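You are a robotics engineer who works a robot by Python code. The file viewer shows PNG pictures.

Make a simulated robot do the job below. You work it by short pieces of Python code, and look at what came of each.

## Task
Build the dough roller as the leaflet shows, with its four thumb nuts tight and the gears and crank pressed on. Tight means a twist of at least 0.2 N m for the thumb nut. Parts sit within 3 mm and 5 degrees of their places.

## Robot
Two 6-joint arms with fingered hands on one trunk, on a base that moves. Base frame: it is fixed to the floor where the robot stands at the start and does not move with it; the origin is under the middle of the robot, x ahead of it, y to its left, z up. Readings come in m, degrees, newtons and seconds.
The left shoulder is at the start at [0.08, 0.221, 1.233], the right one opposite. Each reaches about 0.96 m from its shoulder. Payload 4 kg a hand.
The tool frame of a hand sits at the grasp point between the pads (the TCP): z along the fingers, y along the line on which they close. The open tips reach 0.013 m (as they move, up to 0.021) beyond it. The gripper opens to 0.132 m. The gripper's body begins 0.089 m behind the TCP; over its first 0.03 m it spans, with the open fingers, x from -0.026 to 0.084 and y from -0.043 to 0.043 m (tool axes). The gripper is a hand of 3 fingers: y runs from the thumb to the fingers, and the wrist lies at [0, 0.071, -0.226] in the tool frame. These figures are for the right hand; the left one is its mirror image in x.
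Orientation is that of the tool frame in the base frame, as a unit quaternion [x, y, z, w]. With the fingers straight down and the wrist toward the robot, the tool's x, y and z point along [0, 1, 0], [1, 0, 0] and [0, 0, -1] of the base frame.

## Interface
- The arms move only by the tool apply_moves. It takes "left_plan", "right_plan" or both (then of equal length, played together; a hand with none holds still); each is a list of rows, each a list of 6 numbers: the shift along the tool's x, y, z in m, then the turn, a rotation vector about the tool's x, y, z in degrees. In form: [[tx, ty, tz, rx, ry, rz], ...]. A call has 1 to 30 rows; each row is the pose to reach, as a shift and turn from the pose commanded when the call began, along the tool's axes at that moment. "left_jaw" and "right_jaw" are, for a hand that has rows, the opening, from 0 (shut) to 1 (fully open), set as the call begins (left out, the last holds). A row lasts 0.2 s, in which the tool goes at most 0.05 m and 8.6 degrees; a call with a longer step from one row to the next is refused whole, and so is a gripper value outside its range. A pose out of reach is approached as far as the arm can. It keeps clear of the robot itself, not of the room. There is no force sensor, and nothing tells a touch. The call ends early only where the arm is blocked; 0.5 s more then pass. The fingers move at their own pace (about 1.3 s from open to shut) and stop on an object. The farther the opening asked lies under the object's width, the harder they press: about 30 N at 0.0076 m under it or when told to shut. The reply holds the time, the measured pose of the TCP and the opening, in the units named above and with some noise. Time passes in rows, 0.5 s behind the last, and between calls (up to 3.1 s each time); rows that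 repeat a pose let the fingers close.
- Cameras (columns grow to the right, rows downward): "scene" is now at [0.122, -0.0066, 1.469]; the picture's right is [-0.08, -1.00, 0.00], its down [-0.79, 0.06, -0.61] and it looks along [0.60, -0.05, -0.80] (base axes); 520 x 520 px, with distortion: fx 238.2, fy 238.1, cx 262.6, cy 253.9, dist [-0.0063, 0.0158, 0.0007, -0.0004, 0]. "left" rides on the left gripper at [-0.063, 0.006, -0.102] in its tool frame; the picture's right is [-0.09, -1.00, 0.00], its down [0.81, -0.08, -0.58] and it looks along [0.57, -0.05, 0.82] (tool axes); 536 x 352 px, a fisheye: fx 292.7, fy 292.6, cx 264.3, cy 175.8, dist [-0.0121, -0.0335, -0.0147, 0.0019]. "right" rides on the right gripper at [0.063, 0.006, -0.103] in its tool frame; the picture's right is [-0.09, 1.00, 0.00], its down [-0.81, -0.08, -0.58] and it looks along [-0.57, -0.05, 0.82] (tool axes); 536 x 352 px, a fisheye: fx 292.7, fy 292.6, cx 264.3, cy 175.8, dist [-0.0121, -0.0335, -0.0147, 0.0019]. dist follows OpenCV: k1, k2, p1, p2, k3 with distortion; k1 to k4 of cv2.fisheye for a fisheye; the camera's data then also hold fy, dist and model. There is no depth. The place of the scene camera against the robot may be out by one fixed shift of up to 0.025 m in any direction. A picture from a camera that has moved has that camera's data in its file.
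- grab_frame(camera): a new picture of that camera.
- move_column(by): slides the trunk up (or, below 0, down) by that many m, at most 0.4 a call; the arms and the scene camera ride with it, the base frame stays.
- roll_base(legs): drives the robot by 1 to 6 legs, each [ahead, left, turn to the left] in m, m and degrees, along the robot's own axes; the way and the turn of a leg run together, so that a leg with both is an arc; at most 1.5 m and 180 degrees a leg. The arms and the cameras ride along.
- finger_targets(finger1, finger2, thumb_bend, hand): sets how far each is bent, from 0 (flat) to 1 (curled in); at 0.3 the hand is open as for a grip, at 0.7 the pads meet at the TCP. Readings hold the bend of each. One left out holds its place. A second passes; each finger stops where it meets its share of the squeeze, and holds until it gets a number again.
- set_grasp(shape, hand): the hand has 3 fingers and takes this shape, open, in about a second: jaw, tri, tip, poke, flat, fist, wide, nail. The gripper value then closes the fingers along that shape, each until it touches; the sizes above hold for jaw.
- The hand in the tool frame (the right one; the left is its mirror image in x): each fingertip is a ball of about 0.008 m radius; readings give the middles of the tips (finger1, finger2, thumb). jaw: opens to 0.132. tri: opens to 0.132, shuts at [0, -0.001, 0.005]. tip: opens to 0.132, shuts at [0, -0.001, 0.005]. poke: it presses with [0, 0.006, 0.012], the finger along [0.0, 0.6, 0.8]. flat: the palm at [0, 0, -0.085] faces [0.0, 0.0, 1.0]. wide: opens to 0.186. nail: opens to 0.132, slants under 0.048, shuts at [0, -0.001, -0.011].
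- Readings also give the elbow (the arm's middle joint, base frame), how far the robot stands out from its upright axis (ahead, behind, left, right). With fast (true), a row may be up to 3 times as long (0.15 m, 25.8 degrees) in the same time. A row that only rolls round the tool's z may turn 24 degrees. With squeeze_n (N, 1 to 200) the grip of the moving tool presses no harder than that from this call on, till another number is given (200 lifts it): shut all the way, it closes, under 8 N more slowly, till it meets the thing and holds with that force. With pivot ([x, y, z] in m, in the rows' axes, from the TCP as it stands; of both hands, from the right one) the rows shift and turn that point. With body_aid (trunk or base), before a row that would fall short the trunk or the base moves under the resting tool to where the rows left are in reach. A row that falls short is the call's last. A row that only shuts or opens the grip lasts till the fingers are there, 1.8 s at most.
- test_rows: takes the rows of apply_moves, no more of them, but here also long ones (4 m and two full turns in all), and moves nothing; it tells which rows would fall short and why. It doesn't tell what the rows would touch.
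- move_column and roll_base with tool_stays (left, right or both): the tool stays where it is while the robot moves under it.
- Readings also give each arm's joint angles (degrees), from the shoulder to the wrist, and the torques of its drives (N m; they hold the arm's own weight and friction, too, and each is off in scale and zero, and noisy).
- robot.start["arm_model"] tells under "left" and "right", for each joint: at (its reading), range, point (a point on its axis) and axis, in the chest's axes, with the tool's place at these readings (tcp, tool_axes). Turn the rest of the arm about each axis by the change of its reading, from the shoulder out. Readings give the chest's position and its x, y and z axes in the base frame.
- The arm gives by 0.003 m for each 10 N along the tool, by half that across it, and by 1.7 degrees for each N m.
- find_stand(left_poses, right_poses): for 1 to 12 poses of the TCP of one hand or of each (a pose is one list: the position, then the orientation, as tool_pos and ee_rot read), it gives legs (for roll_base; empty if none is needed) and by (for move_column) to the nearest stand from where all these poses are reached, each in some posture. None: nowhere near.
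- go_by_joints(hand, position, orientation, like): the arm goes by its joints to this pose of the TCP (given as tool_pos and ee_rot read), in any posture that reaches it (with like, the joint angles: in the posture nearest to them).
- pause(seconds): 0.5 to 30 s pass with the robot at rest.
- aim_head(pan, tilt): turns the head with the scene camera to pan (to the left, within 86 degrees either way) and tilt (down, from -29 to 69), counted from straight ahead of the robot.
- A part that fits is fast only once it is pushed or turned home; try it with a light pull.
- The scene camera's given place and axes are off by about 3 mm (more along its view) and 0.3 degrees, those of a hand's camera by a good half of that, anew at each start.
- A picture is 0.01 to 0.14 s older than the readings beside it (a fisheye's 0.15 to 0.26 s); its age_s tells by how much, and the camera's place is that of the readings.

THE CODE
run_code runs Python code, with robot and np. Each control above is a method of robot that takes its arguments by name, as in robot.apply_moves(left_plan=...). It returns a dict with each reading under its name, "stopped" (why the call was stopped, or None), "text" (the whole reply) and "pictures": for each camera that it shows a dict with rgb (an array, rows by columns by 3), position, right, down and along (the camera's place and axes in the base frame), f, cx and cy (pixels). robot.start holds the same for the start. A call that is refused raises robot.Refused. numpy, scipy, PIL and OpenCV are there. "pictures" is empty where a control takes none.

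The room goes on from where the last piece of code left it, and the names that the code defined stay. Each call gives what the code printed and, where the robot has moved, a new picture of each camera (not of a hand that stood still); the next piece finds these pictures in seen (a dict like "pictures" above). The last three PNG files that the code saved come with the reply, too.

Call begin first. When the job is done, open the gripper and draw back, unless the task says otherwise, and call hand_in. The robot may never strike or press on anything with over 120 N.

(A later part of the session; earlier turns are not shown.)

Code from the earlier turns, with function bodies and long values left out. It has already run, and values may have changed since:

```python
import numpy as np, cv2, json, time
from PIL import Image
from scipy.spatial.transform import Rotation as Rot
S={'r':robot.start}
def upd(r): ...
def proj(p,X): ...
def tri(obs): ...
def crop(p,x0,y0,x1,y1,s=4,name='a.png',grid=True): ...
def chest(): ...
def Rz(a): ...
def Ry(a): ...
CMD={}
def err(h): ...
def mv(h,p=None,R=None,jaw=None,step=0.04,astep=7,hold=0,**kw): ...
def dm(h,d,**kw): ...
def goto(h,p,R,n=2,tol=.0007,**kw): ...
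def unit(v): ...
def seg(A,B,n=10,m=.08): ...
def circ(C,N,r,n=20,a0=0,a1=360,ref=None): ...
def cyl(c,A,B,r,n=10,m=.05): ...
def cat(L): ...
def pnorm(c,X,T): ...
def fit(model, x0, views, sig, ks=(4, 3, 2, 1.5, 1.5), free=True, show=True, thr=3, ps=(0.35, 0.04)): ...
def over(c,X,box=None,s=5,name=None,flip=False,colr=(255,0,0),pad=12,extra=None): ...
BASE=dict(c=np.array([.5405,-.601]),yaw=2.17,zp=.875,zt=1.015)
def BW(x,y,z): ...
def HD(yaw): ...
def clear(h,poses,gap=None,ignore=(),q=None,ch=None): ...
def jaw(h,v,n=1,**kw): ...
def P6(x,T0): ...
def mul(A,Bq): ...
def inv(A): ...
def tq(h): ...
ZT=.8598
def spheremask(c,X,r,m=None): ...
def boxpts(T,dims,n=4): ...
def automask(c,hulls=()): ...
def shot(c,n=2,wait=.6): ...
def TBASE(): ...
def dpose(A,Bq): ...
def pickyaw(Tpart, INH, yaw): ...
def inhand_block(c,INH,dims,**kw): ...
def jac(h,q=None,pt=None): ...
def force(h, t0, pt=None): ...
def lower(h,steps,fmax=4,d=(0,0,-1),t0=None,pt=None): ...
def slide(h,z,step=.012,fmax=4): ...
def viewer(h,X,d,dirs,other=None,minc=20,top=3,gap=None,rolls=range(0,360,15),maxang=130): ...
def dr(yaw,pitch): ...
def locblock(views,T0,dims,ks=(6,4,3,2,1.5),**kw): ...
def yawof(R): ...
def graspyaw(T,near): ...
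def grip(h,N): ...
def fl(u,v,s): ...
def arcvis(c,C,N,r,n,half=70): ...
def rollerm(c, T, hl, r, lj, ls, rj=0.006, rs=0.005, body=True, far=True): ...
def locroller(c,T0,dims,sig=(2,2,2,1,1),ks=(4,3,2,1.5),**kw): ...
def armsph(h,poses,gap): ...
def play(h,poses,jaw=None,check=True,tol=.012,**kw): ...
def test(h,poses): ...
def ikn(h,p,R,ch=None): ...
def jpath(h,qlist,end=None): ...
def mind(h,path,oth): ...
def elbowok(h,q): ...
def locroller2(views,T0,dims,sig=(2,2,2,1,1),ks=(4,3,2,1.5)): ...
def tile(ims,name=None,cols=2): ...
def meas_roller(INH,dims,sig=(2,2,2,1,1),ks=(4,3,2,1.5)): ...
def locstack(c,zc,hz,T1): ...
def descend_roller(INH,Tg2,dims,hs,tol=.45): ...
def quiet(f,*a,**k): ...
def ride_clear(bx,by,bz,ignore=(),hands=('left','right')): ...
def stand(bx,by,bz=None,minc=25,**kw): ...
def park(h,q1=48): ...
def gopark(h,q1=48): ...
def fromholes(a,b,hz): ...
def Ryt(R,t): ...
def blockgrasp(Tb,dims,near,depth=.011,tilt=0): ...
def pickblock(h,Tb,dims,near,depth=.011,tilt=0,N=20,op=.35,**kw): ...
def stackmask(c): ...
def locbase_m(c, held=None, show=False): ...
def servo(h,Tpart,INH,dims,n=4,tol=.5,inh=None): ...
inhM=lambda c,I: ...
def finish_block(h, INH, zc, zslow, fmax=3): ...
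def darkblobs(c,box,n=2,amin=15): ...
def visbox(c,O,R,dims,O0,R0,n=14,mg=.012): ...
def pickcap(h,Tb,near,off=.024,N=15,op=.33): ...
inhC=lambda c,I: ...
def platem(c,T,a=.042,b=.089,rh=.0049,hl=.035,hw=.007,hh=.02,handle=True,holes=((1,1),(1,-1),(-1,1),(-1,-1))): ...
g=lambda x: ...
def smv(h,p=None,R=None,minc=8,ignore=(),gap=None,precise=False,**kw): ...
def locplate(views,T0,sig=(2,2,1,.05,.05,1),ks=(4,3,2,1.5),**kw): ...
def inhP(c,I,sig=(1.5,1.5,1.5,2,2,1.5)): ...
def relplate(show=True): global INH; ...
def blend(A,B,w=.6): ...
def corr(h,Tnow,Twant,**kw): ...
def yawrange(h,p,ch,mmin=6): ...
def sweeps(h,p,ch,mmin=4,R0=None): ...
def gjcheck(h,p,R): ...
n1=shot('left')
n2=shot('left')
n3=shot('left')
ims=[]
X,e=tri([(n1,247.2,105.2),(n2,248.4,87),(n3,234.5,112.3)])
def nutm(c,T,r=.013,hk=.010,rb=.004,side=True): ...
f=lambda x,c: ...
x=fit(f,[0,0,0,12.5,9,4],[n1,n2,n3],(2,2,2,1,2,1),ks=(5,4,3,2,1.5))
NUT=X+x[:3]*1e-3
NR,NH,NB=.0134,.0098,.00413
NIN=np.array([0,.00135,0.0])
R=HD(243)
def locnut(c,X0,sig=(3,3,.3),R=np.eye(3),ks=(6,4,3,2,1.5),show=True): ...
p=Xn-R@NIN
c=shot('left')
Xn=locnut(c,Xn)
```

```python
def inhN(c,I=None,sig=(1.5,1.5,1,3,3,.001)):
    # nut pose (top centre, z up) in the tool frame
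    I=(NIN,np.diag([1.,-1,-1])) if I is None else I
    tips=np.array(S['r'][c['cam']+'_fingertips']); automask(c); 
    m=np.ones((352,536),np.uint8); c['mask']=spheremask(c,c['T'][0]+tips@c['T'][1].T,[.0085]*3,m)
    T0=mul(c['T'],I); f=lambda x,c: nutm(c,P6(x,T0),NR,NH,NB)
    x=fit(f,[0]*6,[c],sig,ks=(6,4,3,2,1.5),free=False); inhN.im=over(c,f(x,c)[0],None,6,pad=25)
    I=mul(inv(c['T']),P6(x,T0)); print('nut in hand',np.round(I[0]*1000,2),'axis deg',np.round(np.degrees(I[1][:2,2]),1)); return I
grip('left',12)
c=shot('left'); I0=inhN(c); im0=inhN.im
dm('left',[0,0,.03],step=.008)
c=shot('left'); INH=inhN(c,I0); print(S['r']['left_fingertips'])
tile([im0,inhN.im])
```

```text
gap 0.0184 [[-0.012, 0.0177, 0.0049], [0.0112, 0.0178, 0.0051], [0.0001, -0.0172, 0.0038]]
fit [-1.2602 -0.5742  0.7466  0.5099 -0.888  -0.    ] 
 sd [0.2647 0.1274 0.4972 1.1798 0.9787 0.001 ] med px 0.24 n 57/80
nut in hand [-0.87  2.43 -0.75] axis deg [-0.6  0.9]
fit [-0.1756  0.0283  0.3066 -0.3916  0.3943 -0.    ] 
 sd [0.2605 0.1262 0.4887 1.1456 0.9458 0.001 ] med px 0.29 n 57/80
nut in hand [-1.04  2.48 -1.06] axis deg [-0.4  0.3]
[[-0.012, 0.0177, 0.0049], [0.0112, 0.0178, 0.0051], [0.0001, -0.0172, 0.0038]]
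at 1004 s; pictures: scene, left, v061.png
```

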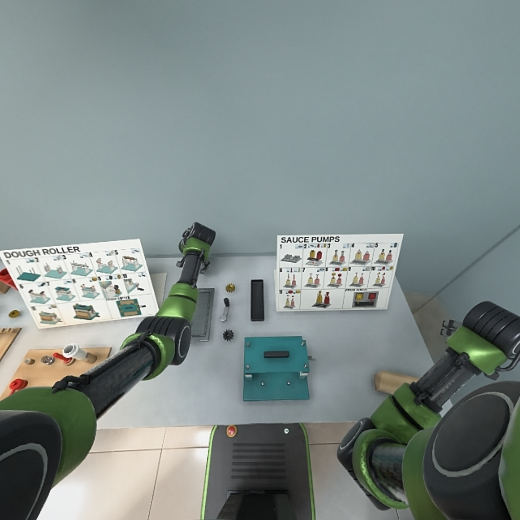

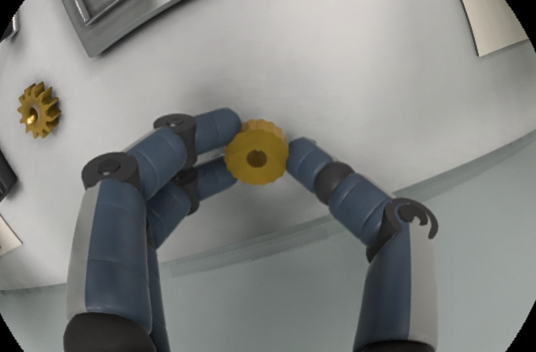

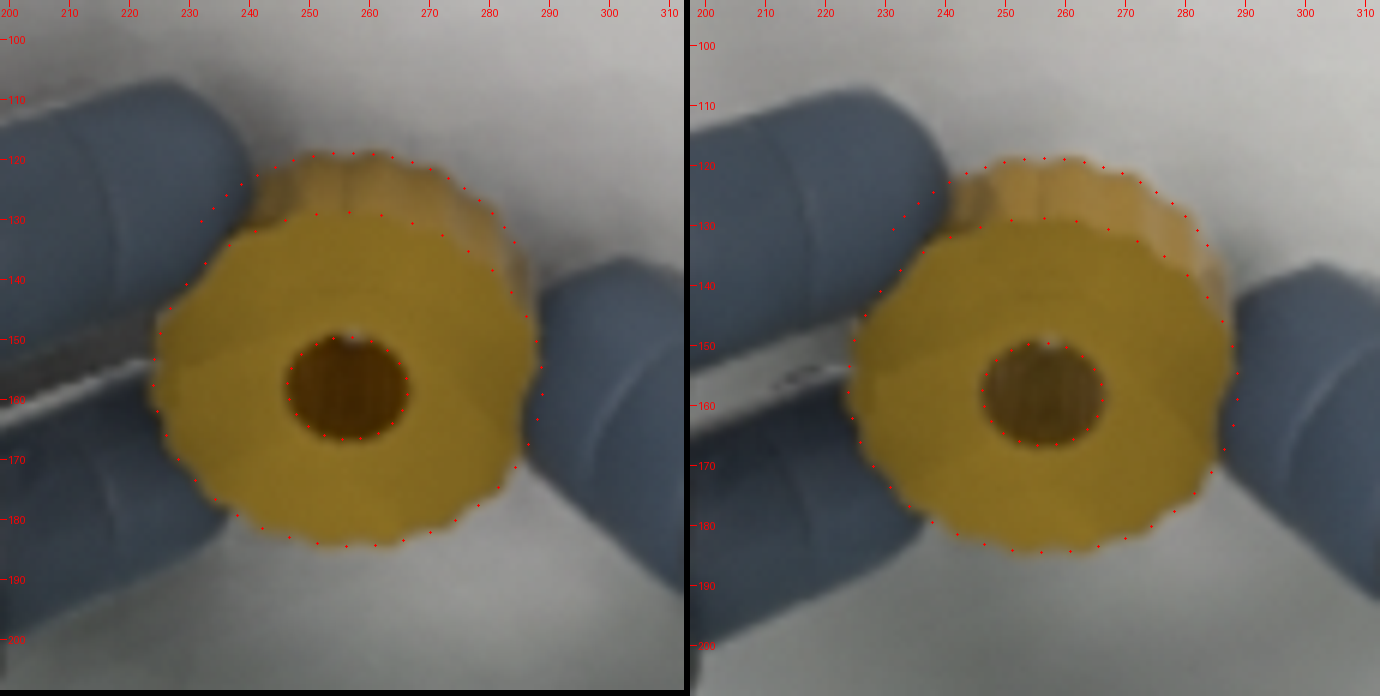

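```python
RODS=[BW(.03,.08,1.015),BW(.03,-.08,1.015),BW(-.03,.08,1.015),BW(-.03,-.08,1.015)]
smv('left',[.86,-.31,1.0],HD(243),minc=15); 
for bx in (-.12,-.09,-.06,-.03):
    print(bx,[sweeps('left',r+[0,0,.01],(np.array([bx,-.72,1.575]),np.eye(3)),mmin=5)[:2] for r in RODS])
```

```text
-0.12 [[(100, 190, -1), (100, 65, -1)], [(75, 175, -1), (70, 80, -1)], [(100, 190, -1), (100, 65, -1)], [(130, 175, -1), (130, 20, -1)]]
-0.09 [[(120, 190, -1), (120, 45, -1)], [(100, 175, -1), (100, 50, -1)], [(95, 190, -1), (95, 70, -1)], [(105, 45, -1), (100, 175, -1)]]
-0.06 [[(100, 190, -1), (100, 65, -1)], [(130, 175, -1), (130, 20, -1)], [(90, 190, -1), (90, 75, -1)], [(95, 170, -1), (95, 50, -1)]]
-0.03 [[(95, 190, -1), (95, 70, -1)], [(105, 45, -1), (100, 175, -1)], [(85, 190, -1), (85, 80, -1)], [(90, 170, -1), (90, 55, -1)]]
at 1005 s; pictures: scene, left
```

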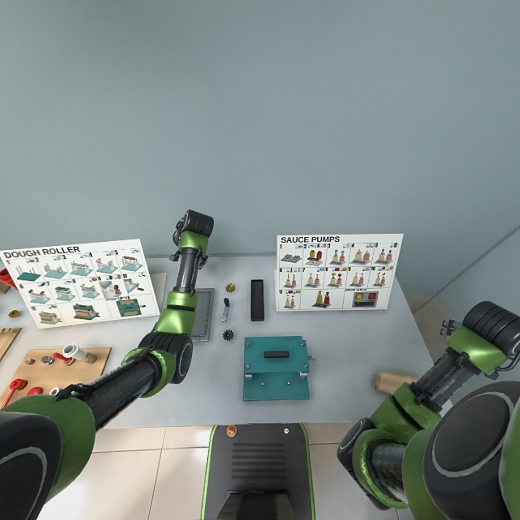

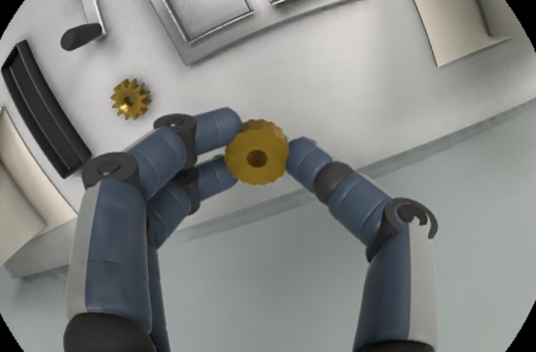

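```python
dm('left',[0,0,.03])
stand(-.075,-.715,1.578); print(chest()[0],CMD['left'][0])
print([sweeps('left',r+[0,0,.01],chest(),mmin=5)[:2] for r in RODS])
def nutT(X,yaw,I):
    # tool pose that has the nut's top centre at X, its axis upright
    R=HD(yaw); a=R@I[1][:,2]; v=np.cross(a,[0,0,1]); R=Rot.from_rotvec(v).as_matrix()@R
    return np.array(X)-R@I[0],R
smv('left',*nutT(RODS[0]+[0,0,.016+.025],285,INH),minc=10)
c=shot('left'); INH=inhN(c,INH)
tile([Image.fromarray(c['rgb']).resize((1608,1056),Image.LANCZOS)],cols=1)
```

```text
ride [(102, 'wall'), (146, 'ramp2')]
base [-0.0782, -0.7161, 0.7] [-0.0778, -0.7172, 1.5779] [0.9999, 0.014, -0.0009] [0.666, 0.29, 0.297, 0.624]
[-0.0778 -0.7172  1.5779] [ 0.5435 -0.4754  1.1397]
[[(110, 190, -1), (110, 55, -1)], [(105, 175, -1), (105, 45, -1)], [(95, 70, -1), (90, 190, -1)], [(105, 45, -1), (100, 175, -1)]]
fit [ 0.0892  0.0976 -0.2796  0.5122  0.491   0.    ] 
 sd [0.2599 0.1238 0.4938 1.1866 0.7209 0.001 ] med px 0.27 n 60/80
nut in hand [-0.93  2.41 -0.78] axis deg [-0.   0.9]
at 1013 s; pictures: scene, right, left, v062.png
```

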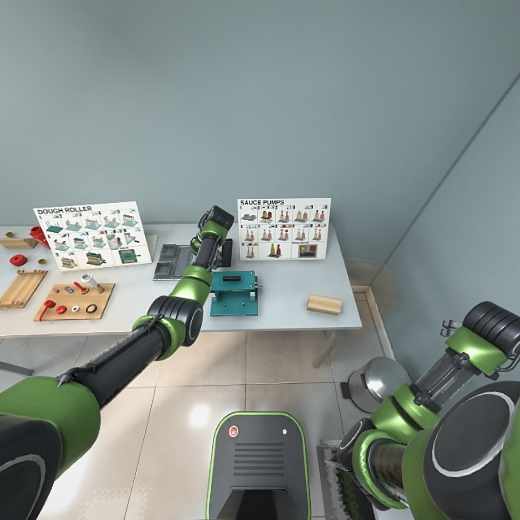

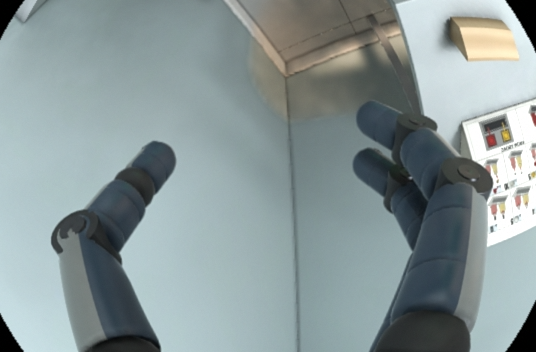

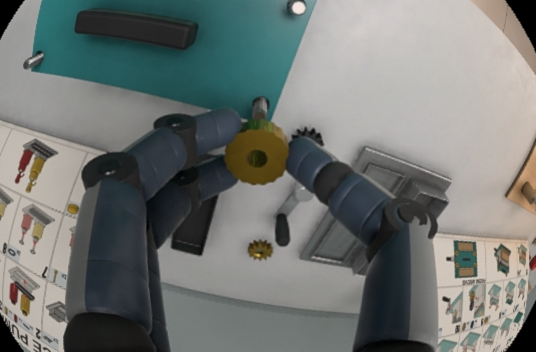

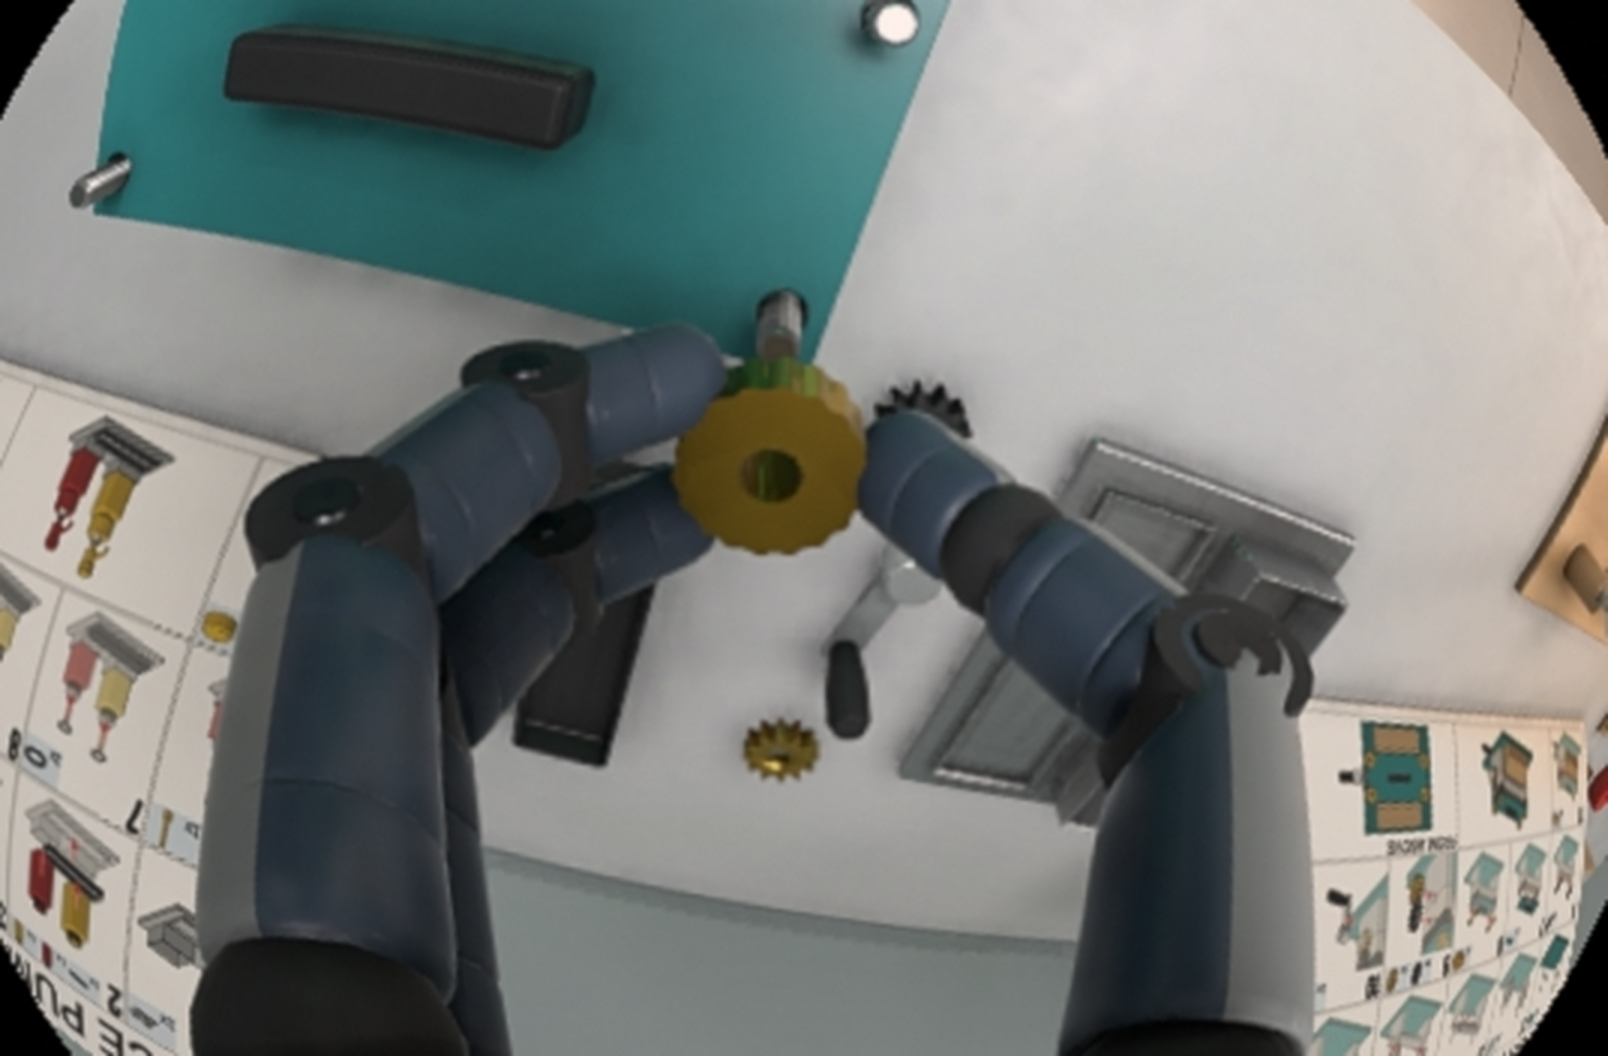

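```python
POFF=np.zeros(3)   # top plate against the rods: x, y (mm), yaw
NUTON={}           # rod index -> top z of the nut on it
RS=[(1,1),(1,-1),(-1,1),(-1,-1)]
def topm(c,T,po,skip=()):
    O,R=T; Wd=lambda *p: O+R@np.array(p); L=[]
    for i,(sx,sy) in enumerate(RS):
        if i in skip: continue
        if i in NUTON:
            L.append(circ(Wd(sx*.03,sy*.08,NUTON[i]),R[:,2],NR,16)); continue
        L.append(cyl(c,Wd(sx*.03,sy*.08,1.001),Wd(sx*.03,sy*.08,1.0135),.0038,8))
        C=Wd(sx*.03,sy*.08,1.015); v=C-c['position']; v[2]=0
        L.append(circ(C,[0,0,1],.0031,5,-50,50,v))
    Rp=Rz(po[2]); cs=[(.042,.089),(.042,-.089),(-.042,-.089),(-.042,.089)]
    P=[Wd(*(Rp@[a,b,0]+[po[0]*1e-3,po[1]*1e-3,1.0])) for a,b in cs]
    for i in range(4): L.append(seg(P[i],P[(i+1)%4],30 if i%2==0 else 18,.04))
    return cat(L)
def nutpts(X,z=np.array([0,0,1.])): return np.vstack([circ(X,z,NR+.001,16)[0],circ(X-z*.016,z,NR*.9,16)[0]])
def loctop(c,held=None,skip=(),show=True,psig=.001,sig=(1.5,1.5,.7,.3,.15,.15)):
    automask(c,([] if held is None else [held])+[boxpts((BW(0,0,1.01),Rz(BASE['yaw'])),(.014,.07,.02))])
    T0=TBASE(); piv=BW(0,0,1.0)
    def g(x):
        Rr=Rot.from_rotvec(np.radians([x[4],x[5],x[3]])).as_matrix(); return (piv+Rr@(T0[0]-piv)+np.array(x[:3])*1e-3,Rr@T0[1])
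    f=lambda x,c: topm(c,g(x),POFF+x[6:9],skip)
    x=fit(f,[0]*9,[c],tuple(sig)+(psig,psig,psig*.5),ks=(4,3,2,1.5),free=False,show=show); loctop.x=x
    loctop.im=over(c,f(x,c)[0],(0,0,536,352),3)
    return mul(T0,mul(inv(g(x)),c['T']))
print(TBASE())
Tt=loctop(c,nutpts(mul(c['T'],INH)[0]),psig=.6); print(dpose(Tt,c['T']), (mul(Tt,INH)[0]-RODS[0])*1000)
tile([loctop.im],cols=1)
```

```text
(array([ 0.5405, -0.601 ,  0.    ]), array([[ 0.9993, -0.0379,  0.    ],
       [ 0.0379,  0.9993,  0.    ],
       [ 0.    ,  0.    ,  1.    ]]))
fit [-0.3545  0.0881  0.1401  0.4307  0.0102  0.0213 -0.3164  0.5336 -0.3108] 
 sd [0.1103 0.13   0.3549 0.0821 0.1398 0.148  0.2125 0.1697 0.1421] med px 0.20 n 92/180
(array([ 0.97, -0.3 , -0.14]), array([-0.01, -0.02, -0.43])) [ 3.1765  0.4473 40.6242]
at 1013 s; pictures: v063.png
```

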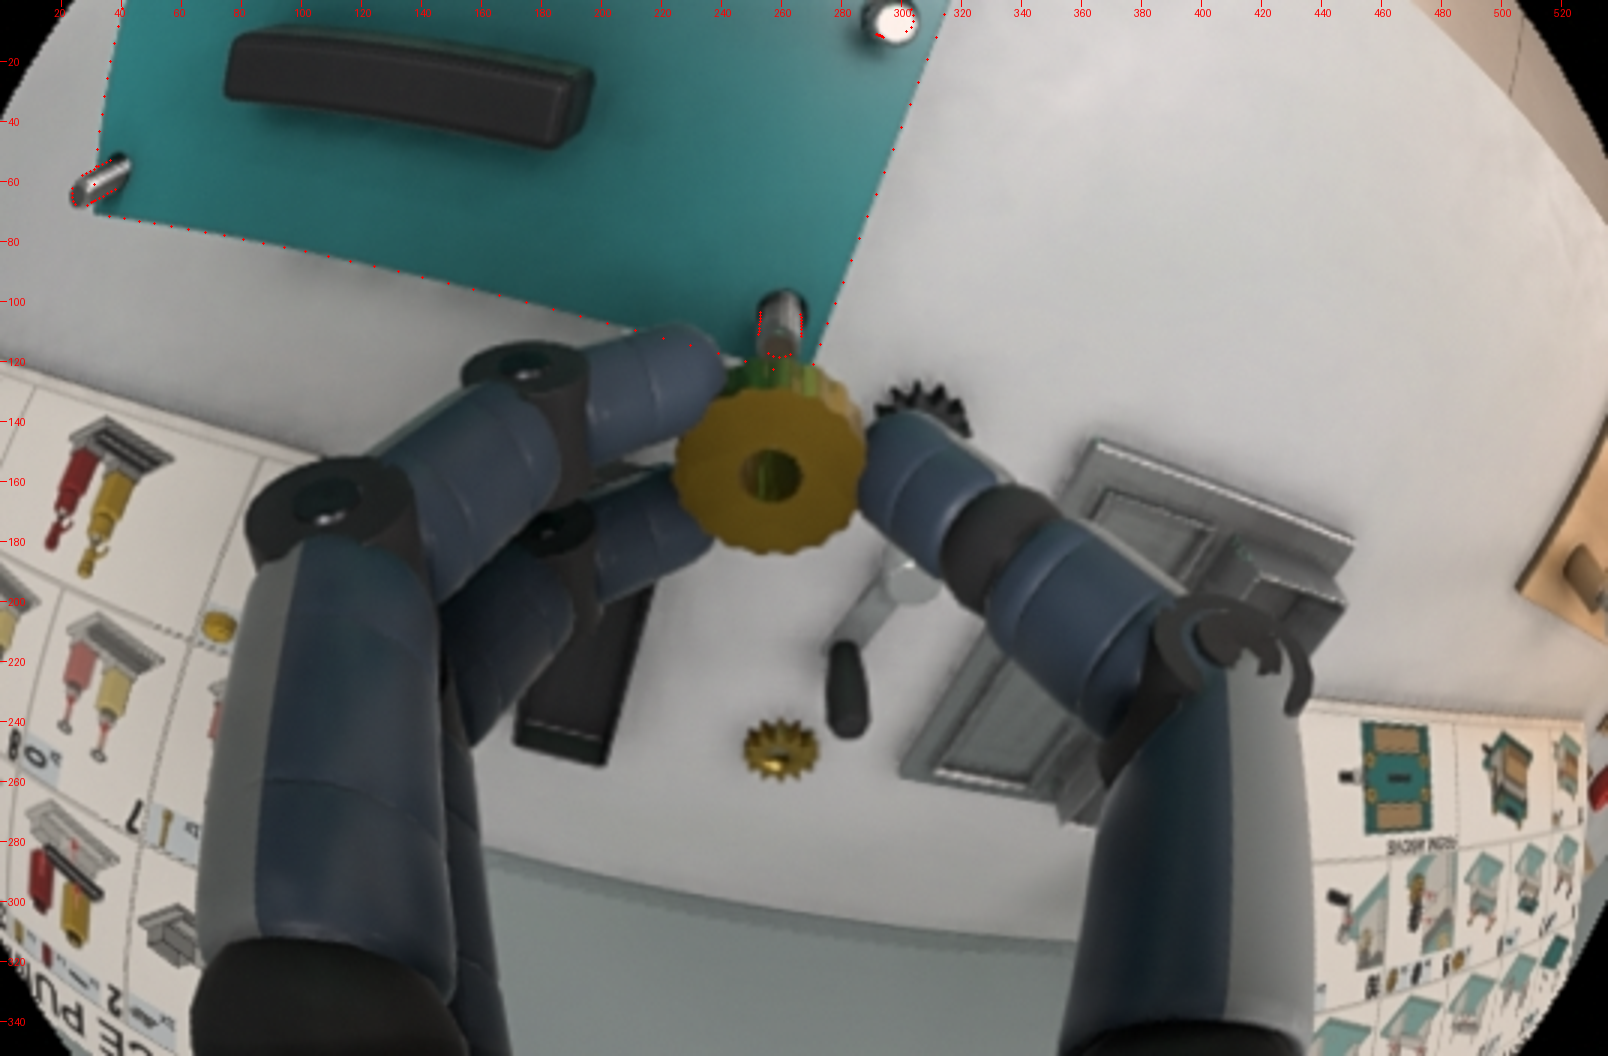

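```python
POFF=np.array([-.1,.35,-.15])
def nutservo(h,i,dz,yaw,n=3,tol=.5):
    global INH
    X=RODS[i]+[0,0,.016+dz]
    for k in range(n):
        mv(h,*nutT(X,yaw,INH),step=.012)
        c=shot(h); INH=quiet(inhN,c,INH)
        Tt=loctop(c,nutpts(mul(c['T'],INH)[0]),show=False,psig=.25); CMD[h]=Tt
        N=mul(Tt,INH); e=(N[0]-N[1][:,2]*.016-(X-[0,0,.016]))*1000
        print('nut foot off',np.round(e,2),'tilt',np.round(np.degrees(N[1][:2,2]),1),'corr',dpose(Tt,c['T'])[0],'px %.2f'%fit.med)
        if np.abs(e[:2]).max()<tol: break
    return c
CMD['left']=Tt
c=nutservo('left',0,.004,290)
tile([loctop.im],cols=1)
```

```text
nut in hand [-1.18  2.41 -1.13] axis deg [-0.5  0.4]
nut foot off [-0.59  0.71  0.03] tilt [-0.5  0.5] corr [ 0.63 -0.31  1.29] px 0.17
nut in hand [-1.28  2.41 -1.32] axis deg [-0.4  0.3]
nut foot off [ 1.25 -0.96 -0.58] tilt [0.2 0. ] corr [ 0.68 -0.42  0.13] px 0.13
nut in hand [-1.47  2.43 -1.61] axis deg [0.1 0.2]
nut foot off [-1.17 -0.03  1.17] tilt [0.1 0.2] corr [-0.02 -0.91  0.74] px 0.17
at 1017 s; pictures: scene, left, v064.png
```

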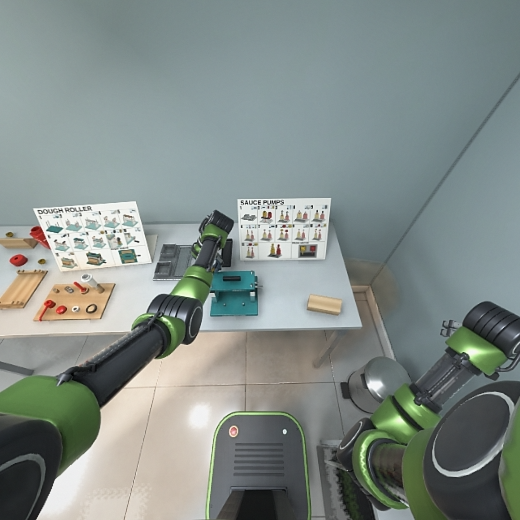

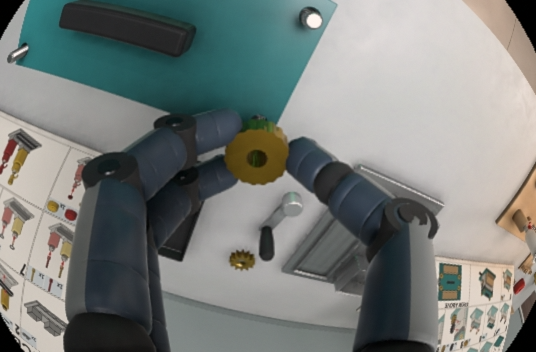

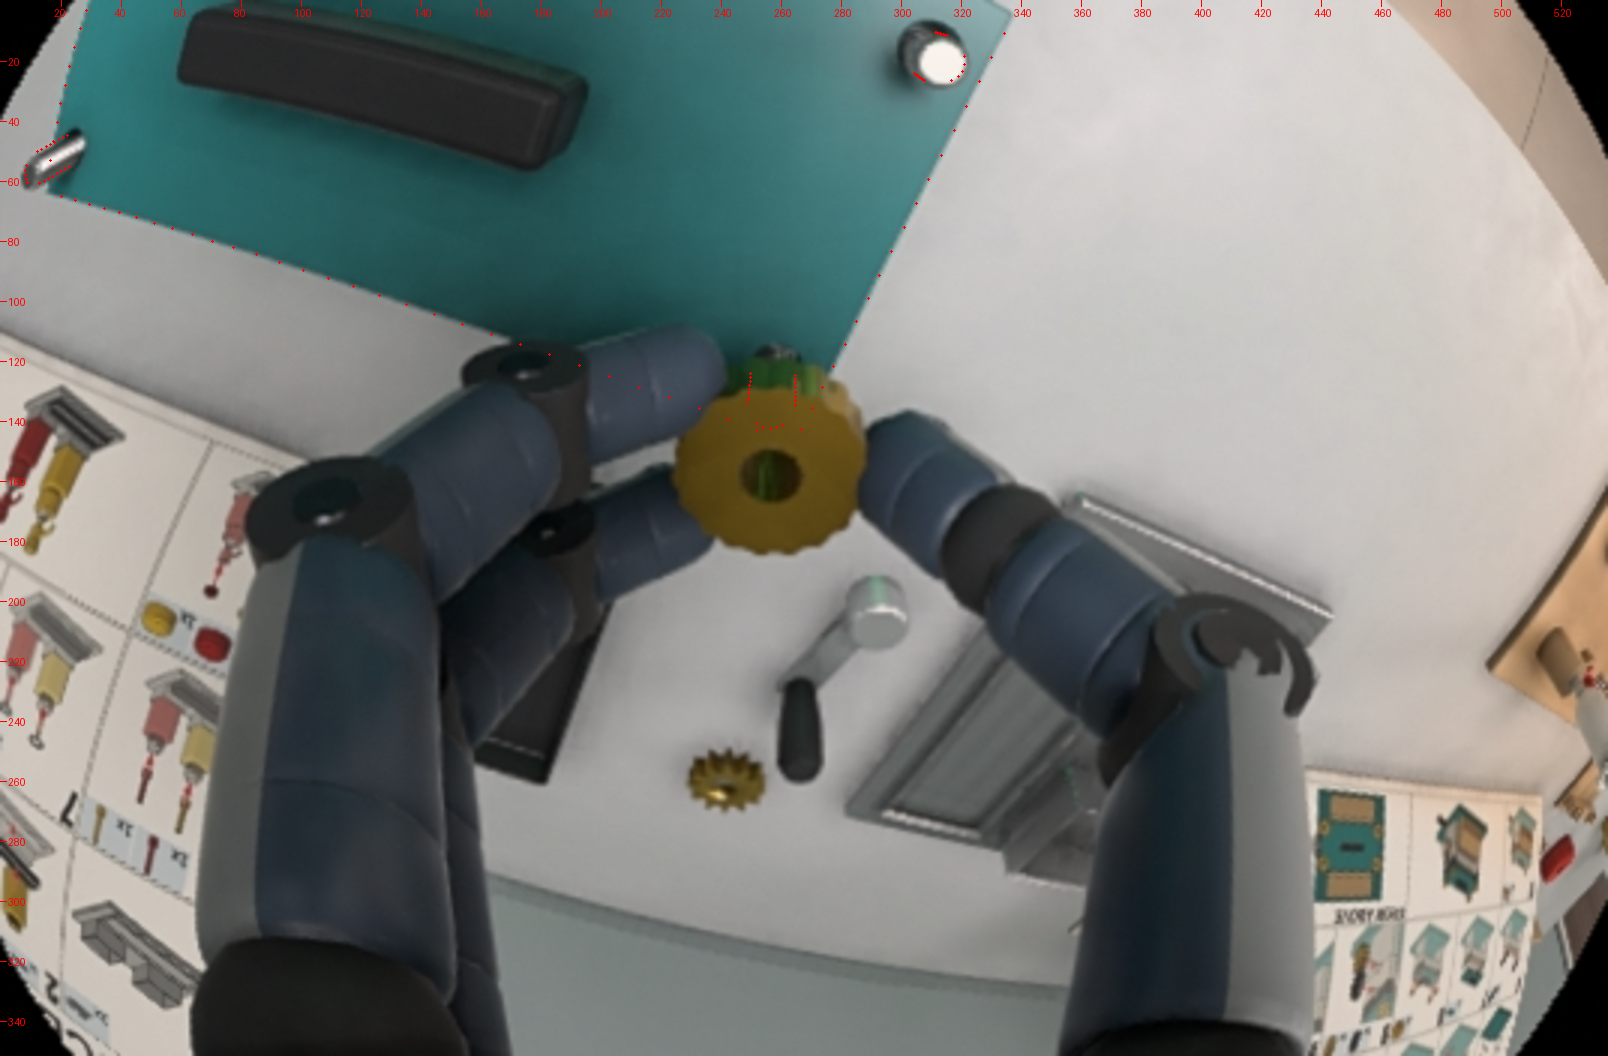

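```python
NI0=(np.array([-.0007,.0024,-.0005]),np.diag([1.,-1,-1]))
def inh0(c): return inhN(c,NI0,sig=(1.5,1.5,.3,3,3,.001))
INH=inh0(c)
CMD['left']=(CMD['left'][0]+[.0006,0,-.0005],CMD['left'][1])
mv('left',*nutT(RODS[0]+[0,0,.016+.002],290,INH),step=.004)
t0=tq('left')
lower('left',[.0015]*3+[.001]*5,fmax=3.5,t0=t0)
def nutstate(h,i):
    c=shot(h); I=inh0(c); Tt=loctop(c,nutpts(mul(c['T'],I)[0]),show=False,psig=.25,skip=(i,)); N=mul(Tt,I)
    print('nut top - rod top (mm)',np.round((N[0]-RODS[i])*1000,2),'tilt',np.round(np.degrees(N[1][:2,2]),1),'tool-CMD',dpose(Tt,CMD[h])[0]); return c,I,Tt
c,I,Tt=nutstate('left',0); tile([inhN.im])
```

```text
fit [-0.1606 -0.0587  0.102   0.09   -0.4059  0.    ] 
 sd [0.152  0.1001 0.2687 1.249  0.7601 0.001 ] med px 0.30 n 58/80
nut in hand [-0.87  2.4  -0.6 ] axis deg [-0.4 -0.1]
z 1.0309 err [-0.9 -0.2 -1.3] F [-0.2 -0.1  0.2] [ 0.16 -0.01 -0.1 ]
z 1.0294 err [-0.4 -1.3  0.4] F [-0.2 -0.2  0.1] [ 0.16 -0.01 -0.12]
z 1.0279 err [-1.4 -0.9 -1.3] F [0.1 0.4 0.6] [ 0.    0.04 -0.09]
z 1.0269 err [-1.4 -1.3  0.8] F [-0.3 -0.2  0.1] [ 0.13 -0.02 -0.12]
z 1.0259 err [ 0.4  0.8 -1.1] F [ 1.   0.2 -0.4] [ 0.01  0.1  -0.08]
z 1.0249 err [-1.  -0.6 -1.4] F [-0.3 -0.1  0.1] [ 0.12 -0.02 -0.12]
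z 1.0239 err [-1.7 -0.8 -0.4] F [ 0.9 -0.6  0.7] [ 0.12  0.07 -0.07]
z 1.0229 err [-1.2 -0.4 -0.3] F [-0.  -0.4  0.3] [ 0.15 -0.02 -0.11]
fit [-0.4112  0.8485  0.0409 -0.5203 -0.7562  0.    ] 
 sd [0.1504 0.1023 0.2679 1.1692 0.7457 0.001 ] med px 0.32 n 59/80
nut in hand [-0.8   1.46 -0.54] axis deg [-0.5 -0.7]
nut top - rod top (mm) [-0.31  0.57  8.77] tilt [-0.2  0.9] tool-CMD [-0.05 -0.33  0.32]
at 1023 s; pictures: scene, left, v065.png
```

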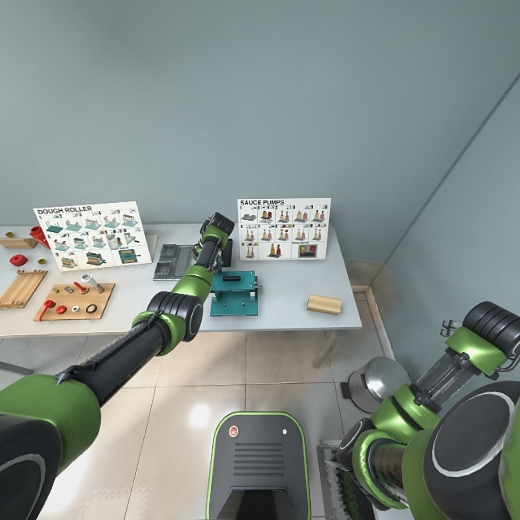

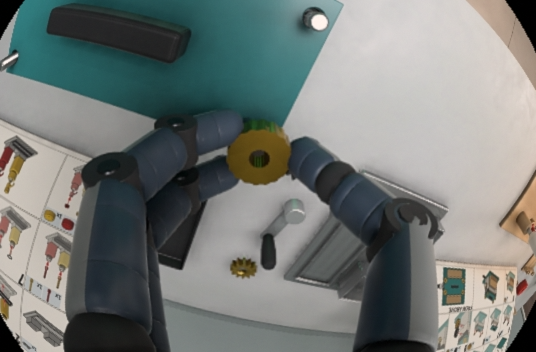

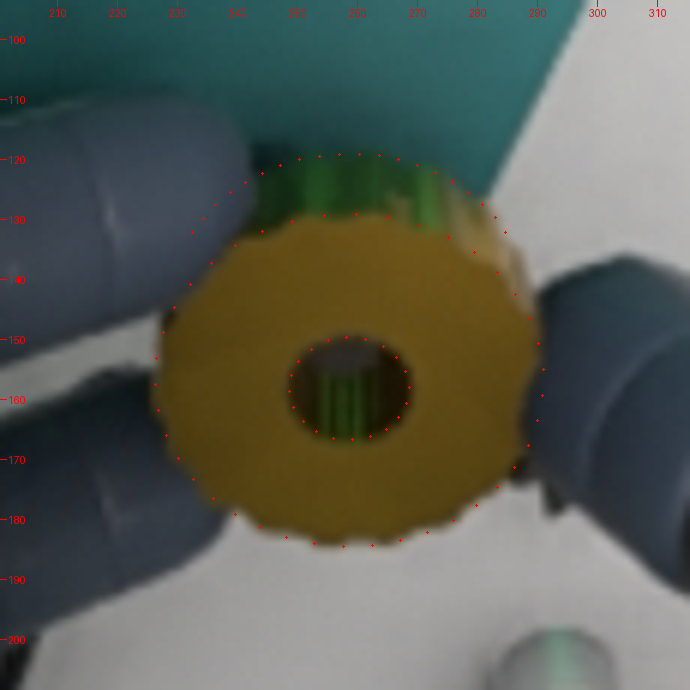

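```python
lower('left',[.001]*6,fmax=3.5,t0=t0)
c,I,Tt=nutstate('left',0); tile([inhN.im]); print(S['r']['left_fingertips'])
```

```text
z 1.0219 err [ 0.5 -0.9 -2.1] F [ 0.8 -0.1 -0.2] [ 0.01  0.05 -0.02]
z 1.0209 err [ 0.1 -0.9 -1. ] F [ 0.9 -0.  -0.2] [ 0.04  0.08 -0.06]
z 1.0199 err [-1.3  0.5 -1.3] F [2.2 1.5 0.5] [ 0.04  0.03 -0.07]
z 1.0189 err [-1.3  0.5 -0.5] F [ 2.6  1.7 -0.3] [ 0.06  0.05 -0.03]
z 1.0179 err [-1.2  0.5  0.3] F [1.9 2.  1.4] [ 0.08 -0.01 -0.08]
z 1.0169 err [-0.4  0.8  1.4] F [1.6 0.5 3.4] [ 0.17 -0.03 -0.11]
fit [ 0.2767  0.2623  0.17    0.6586 -1.2398  0.    ] 
 sd [0.1575 0.1101 0.2753 1.2389 0.7557 0.001 ] med px 0.36 n 56/80
nut in hand [-0.35  2.25 -0.68] axis deg [-1.4  0.2]
nut top - rod top (mm) [ 0.18 -0.14  4.89] tilt [-0.7 -0.2] tool-CMD [-0.25 -0.46  2.3 ]
[[-0.0121, 0.0171, 0.0048], [0.012, 0.0177, 0.0052], [-0.0004, -0.0165, 0.0037]]
at 1028 s; pictures: scene, left, v066.png
```

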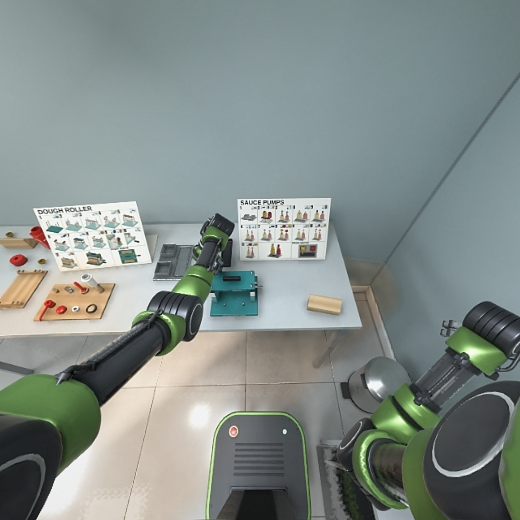

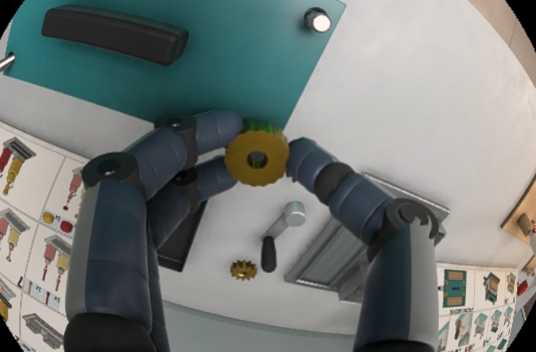

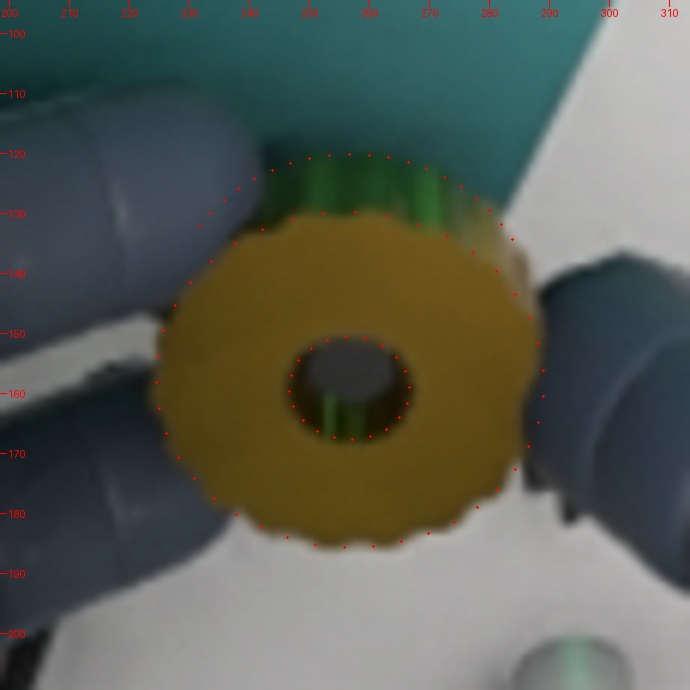

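```python
NIS=np.array([-.0006,.0021,0])
def nutP(i,yaw,z,off=np.zeros(3)):
    R=HD(yaw); X=np.r_[RODS[i][:2],z]+off; return X-R@NIS,R
def turn(h,i,y0,y1,z0,z1,off=np.zeros(3),st=8,**kw):
    n=max(1,int(np.ceil(abs(y1-y0)/st))); return play(h,[nutP(i,y0+(y1-y0)*k/n,z0+(z1-z0)*k/n,off) for k in range(1,n+1)],**kw)
print(CMD['left'][0],nutP(0,290,1.0169)[0],yawof(CMD['left'][1]))
LOG=[]
z=1.0169
for y0,y1 in ((290,266),(266,242),(242,218),(218,195)):
    turn('left',0,y0,y1,z,z-.0001); z-=.0001
    LOG.append((y1,tq('left').copy())); print(y1,np.round(tq('left'),2),err('left'))
c,I,Tt=nutstate('left',0); tile([inhN.im,loctop.im]); print(S['r']['left_fingertips'])
```

```text
[ 0.5674 -0.5174  1.0169] [ 0.5673 -0.5177  1.0169] 20.000200417173616
266 [ 0.   15.64  0.16  6.47 -0.42 -0.64 -0.36] (array([-0.3,  0.5,  1.7]), array([-0.56,  0.25,  0.33]))
242 [-0.41 14.45  0.16  6.71  0.1  -0.45 -0.27] (array([-0.6, -0.2,  2.3]), array([-0.39,  0.33,  0.09]))
218 [-0.28 13.84  0.11  6.41  0.18 -0.19 -0.08] (array([ 1.4, -0.9,  1.4]), array([-0.1 ,  0.05,  0.05]))
195 [ 0.04 12.95  0.14  7.08  0.18 -0.05 -0.01] (array([-0.8, -0.2,  1.3]), array([-0.05, -0.25,  0.11]))
fit [ 0.9542 -0.0565  0.1717 -0.3502 -0.759  -0.    ] 
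 sd [0.1023 0.1489 0.2682 0.7189 1.1697 0.001 ] med px 0.30 n 59/80
nut in hand [-0.4   1.49 -0.67] axis deg [-0.5  0.6]
nut top - rod top (mm) [0.87 0.8  4.2 ] tilt [-1.   0.4] tool-CMD [0.24 0.84 2.04]
[[-0.0121, 0.0171, 0.0048], [0.012, 0.0177, 0.0052], [0.0, -0.0183, 0.0044]]
at 1033 s; pictures: scene, left, v067.png
```

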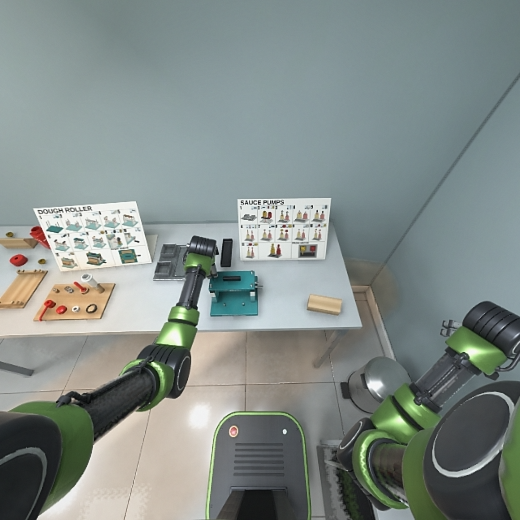

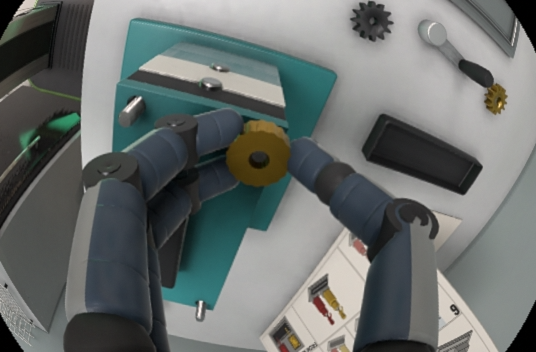

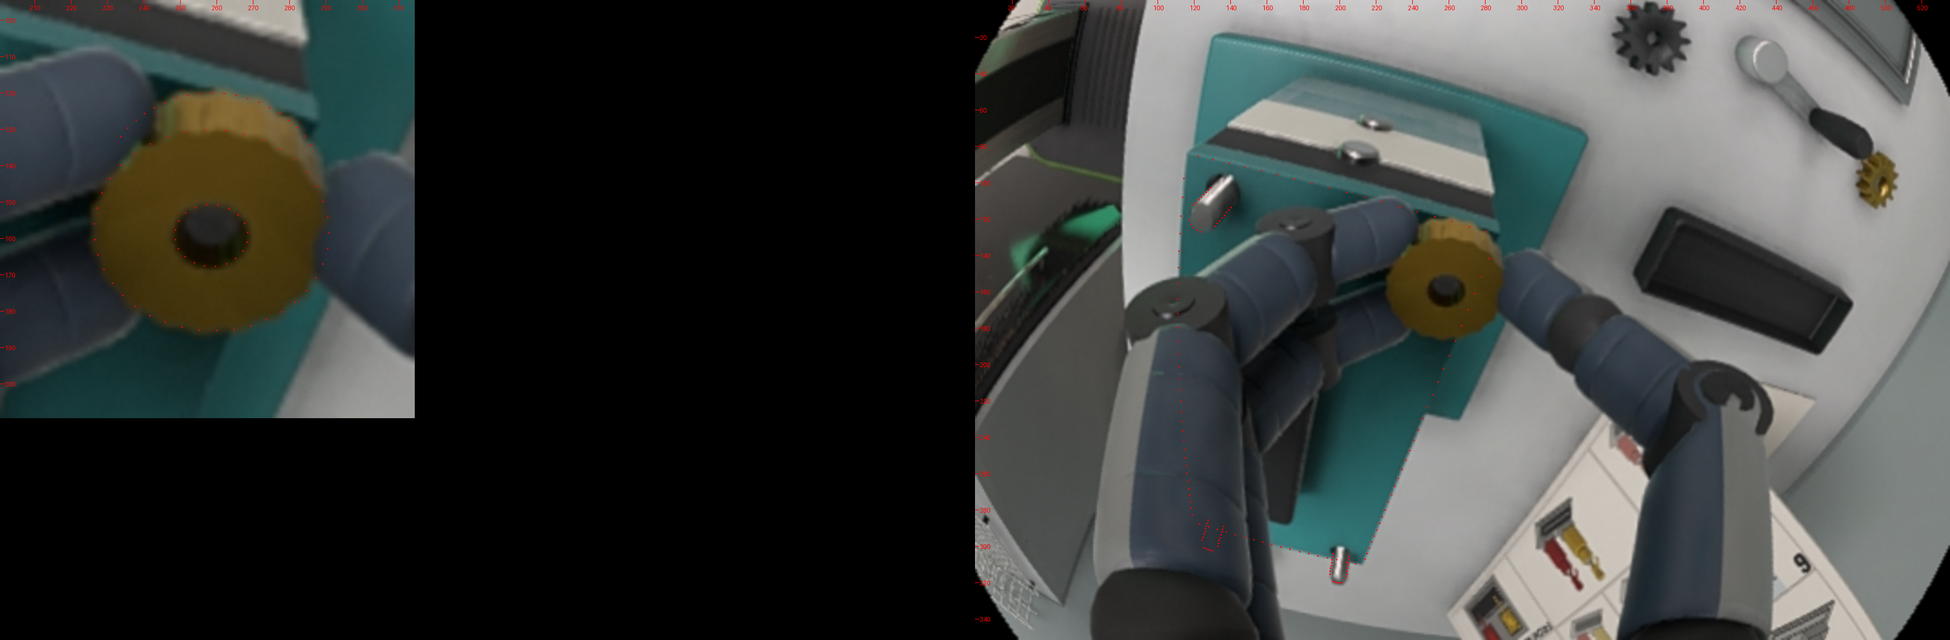

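```python
def nutdepth(h,i,z0,show=True):
    # height of the nut's top over the rod's tip, from the parallax of the tip in the bore
    c=shot(h); tips=np.array(S['r'][h+'_fingertips']); c['mask']=spheremask(c,c['T'][0]+tips@c['T'][1].T,[.0085]*3,np.ones((352,536),np.uint8))
    X0=np.r_[RODS[i][:2],z0]; f=lambda x,c: nutm(c,(X0+np.array(x)*1e-3,np.eye(3)),NR,NH,NB)
    x=fit(f,[0,0,0],[c],(2,2,.8),ks=(6,4,3,2,1.5),free=False,show=False); X=X0+x*1e-3
    v=X-c['position']; v[2]=0; v=unit(v); best=[]
    g=cv2.GaussianBlur(c['rgb'].astype(np.float32),(0,0),.6)
    def samp(P):
        a=proj(c,P).astype(np.float32); return cv2.remap(g,a[None,:,0],a[None,:,1],cv2.INTER_LINEAR)[0]
    for d in np.arange(0.6,7,.1):
        C=X-[0,0,d*1e-3]; a=samp(circ(C,[0,0,1],.0028,9,-40,40,v)[0]); b=samp(circ(C,[0,0,1],.0034,9,-40,40,v)[0])
        best.append((float((a-b)[:,2].mean()),round(d,1)))
    nutdepth.im=over(c,np.vstack([f(x,c)[0],circ(X-[0,0,max(best)[1]*1e-3],[0,0,1],.0031,9,-60,60,v)[0]]),None,6,pad=6)
    if show: print('nut top',np.round((X-RODS[i])*1000,2),'depth',max(best)[1],'in tool',np.round(c['T'][1].T@(X-c['T'][0])*1000,1))
    return c,X,max(best)[1]
dm('left',[0,0,.0015]); z=CMD['left'][0][2]
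jaw('left',.26); turn('left',0,195,290,z,z)
c,X,d=nutdepth('left',0,1.0195); ims=[nutdepth.im]
BASEQ={}
for y0,y1 in ((290,266),(266,242),(242,218),(218,195)):
    turn('left',0,y0,y1,z,z); BASEQ[y1]=tq('left').copy(); print(y1,np.round(tq('left'),2),err('left'))
c,X,d=nutdepth('left',0,1.0195); ims.append(nutdepth.im)
turn('left',0,195,290,z,z)
tile(ims)
```

```text
nut top [-0.99  0.3   4.4 ] depth 3.2 in tool [-0.   2.4 -1.8]
266 [-0.07 18.3   0.15  7.78 -0.55  0.01 -0.02] (array([-1.5, -0. ,  1.2]), array([-0.1 ,  0.35, -0.13]))
242 [ 0.47 17.05  0.17  8.01 -0.38  0.18 -0.02] (array([-2.2,  0.8, -1. ]), array([ 0.  ,  0.  , -0.13]))
218 [ 0.59 15.92  0.16  8.27 -0.26  0.37 -0.03] (array([-1.3, -0.7, -1.1]), array([-0.36, -0.21, -0.21]))
195 [ 0.67 15.34  0.17  8.41 -0.1   0.51 -0.02] (array([-0.2, -0.4,  0.4]), array([ 0.07,  0.09, -0.05]))
nut top [-0.16  0.56  5.11] depth 3.2 in tool [-1.3  1.6 -1.3]
at 1047 s; pictures: scene, left, v068.png
```

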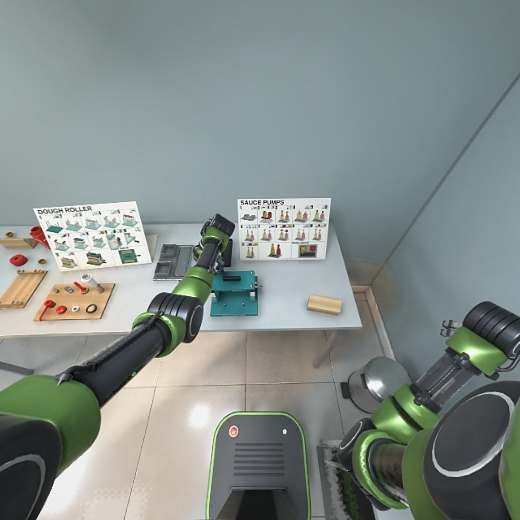

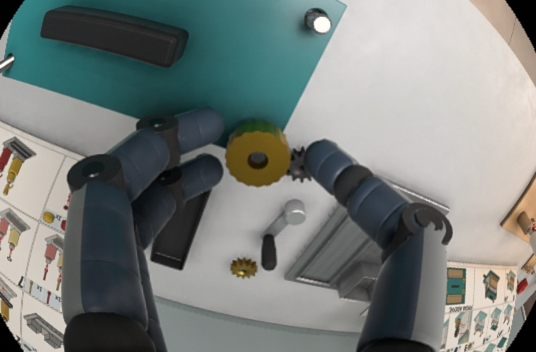

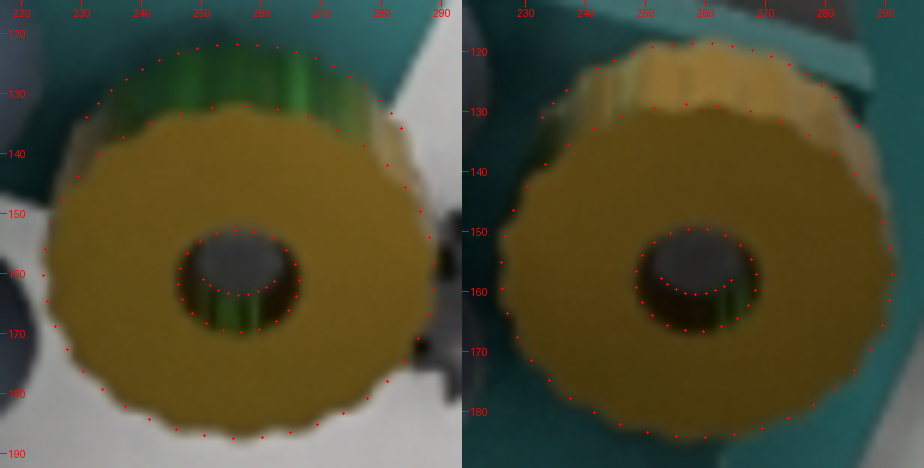

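```python
def tqa(h,n=2):
    L=[tq(h).copy()]
    for k in range(n-1): upd(robot.pause(seconds=.5)); L.append(tq(h).copy())
    return np.mean(L,0)
def stroke(h,i,y0,y1,z,base,N=12,dz=.0012,off=np.zeros(3)):
    jaw(h,0,squeeze_n=N); g=S['r'][h+'_finger_gap']
    turn(h,i,y0,y1,z,z-dz,off)
    F=force(h,base,np.r_[RODS[i][:2],z]); print('gap %.4f'%g,'F',np.round(F[:3],1),'M',np.round(F[3:],2),'err',*err(h))
    return F
def back(h,i,y1,y0,z,off=np.zeros(3)):
    jaw(h,.26); turn(h,i,y1,y0,z,z,off)
z=1.0198; ims=[]
turn('left',0,290,290,z,z)
for k in range(3):
    F=stroke('left',0,290,195,z,BASEQ[195]); back('left',0,195,290,z)
    c,X,d=nutdepth('left',0,z); ims.append(nutdepth.im)
    if F[5]>.2: break
tile(ims,cols=3)
```

```text
gap 0.0204 F [2.1 0.4 1.6] M [-0.    0.01  0.04] err [-1.4  0.3 -0.1] [-0.21 -0.27  0.11]
nut top [0.35 0.26 5.17] depth 2.9 in tool [0.  1.8 0.2]
gap 0.0194 F [0.2 1.7 1.4] M [-0.01 -0.05  0.01] err [-0.2  0.2 -0.3] [ 0.07  0.09 -0.05]
nut top [-0.08  0.17  4.56] depth 2.5 in tool [-0.4  2.1 -0.7]
gap 0.0188 F [1.4 3.4 0.6] M [-0.03  0.02 -0.  ] err [-0.4  1.3  0.8] [-0.05 -0.25 -0.3 ]
nut top [-1.08  0.33  4.72] depth 2.0 in tool [-0.2  1.1  0.8]
at 1076 s; pictures: scene, v069.png
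```

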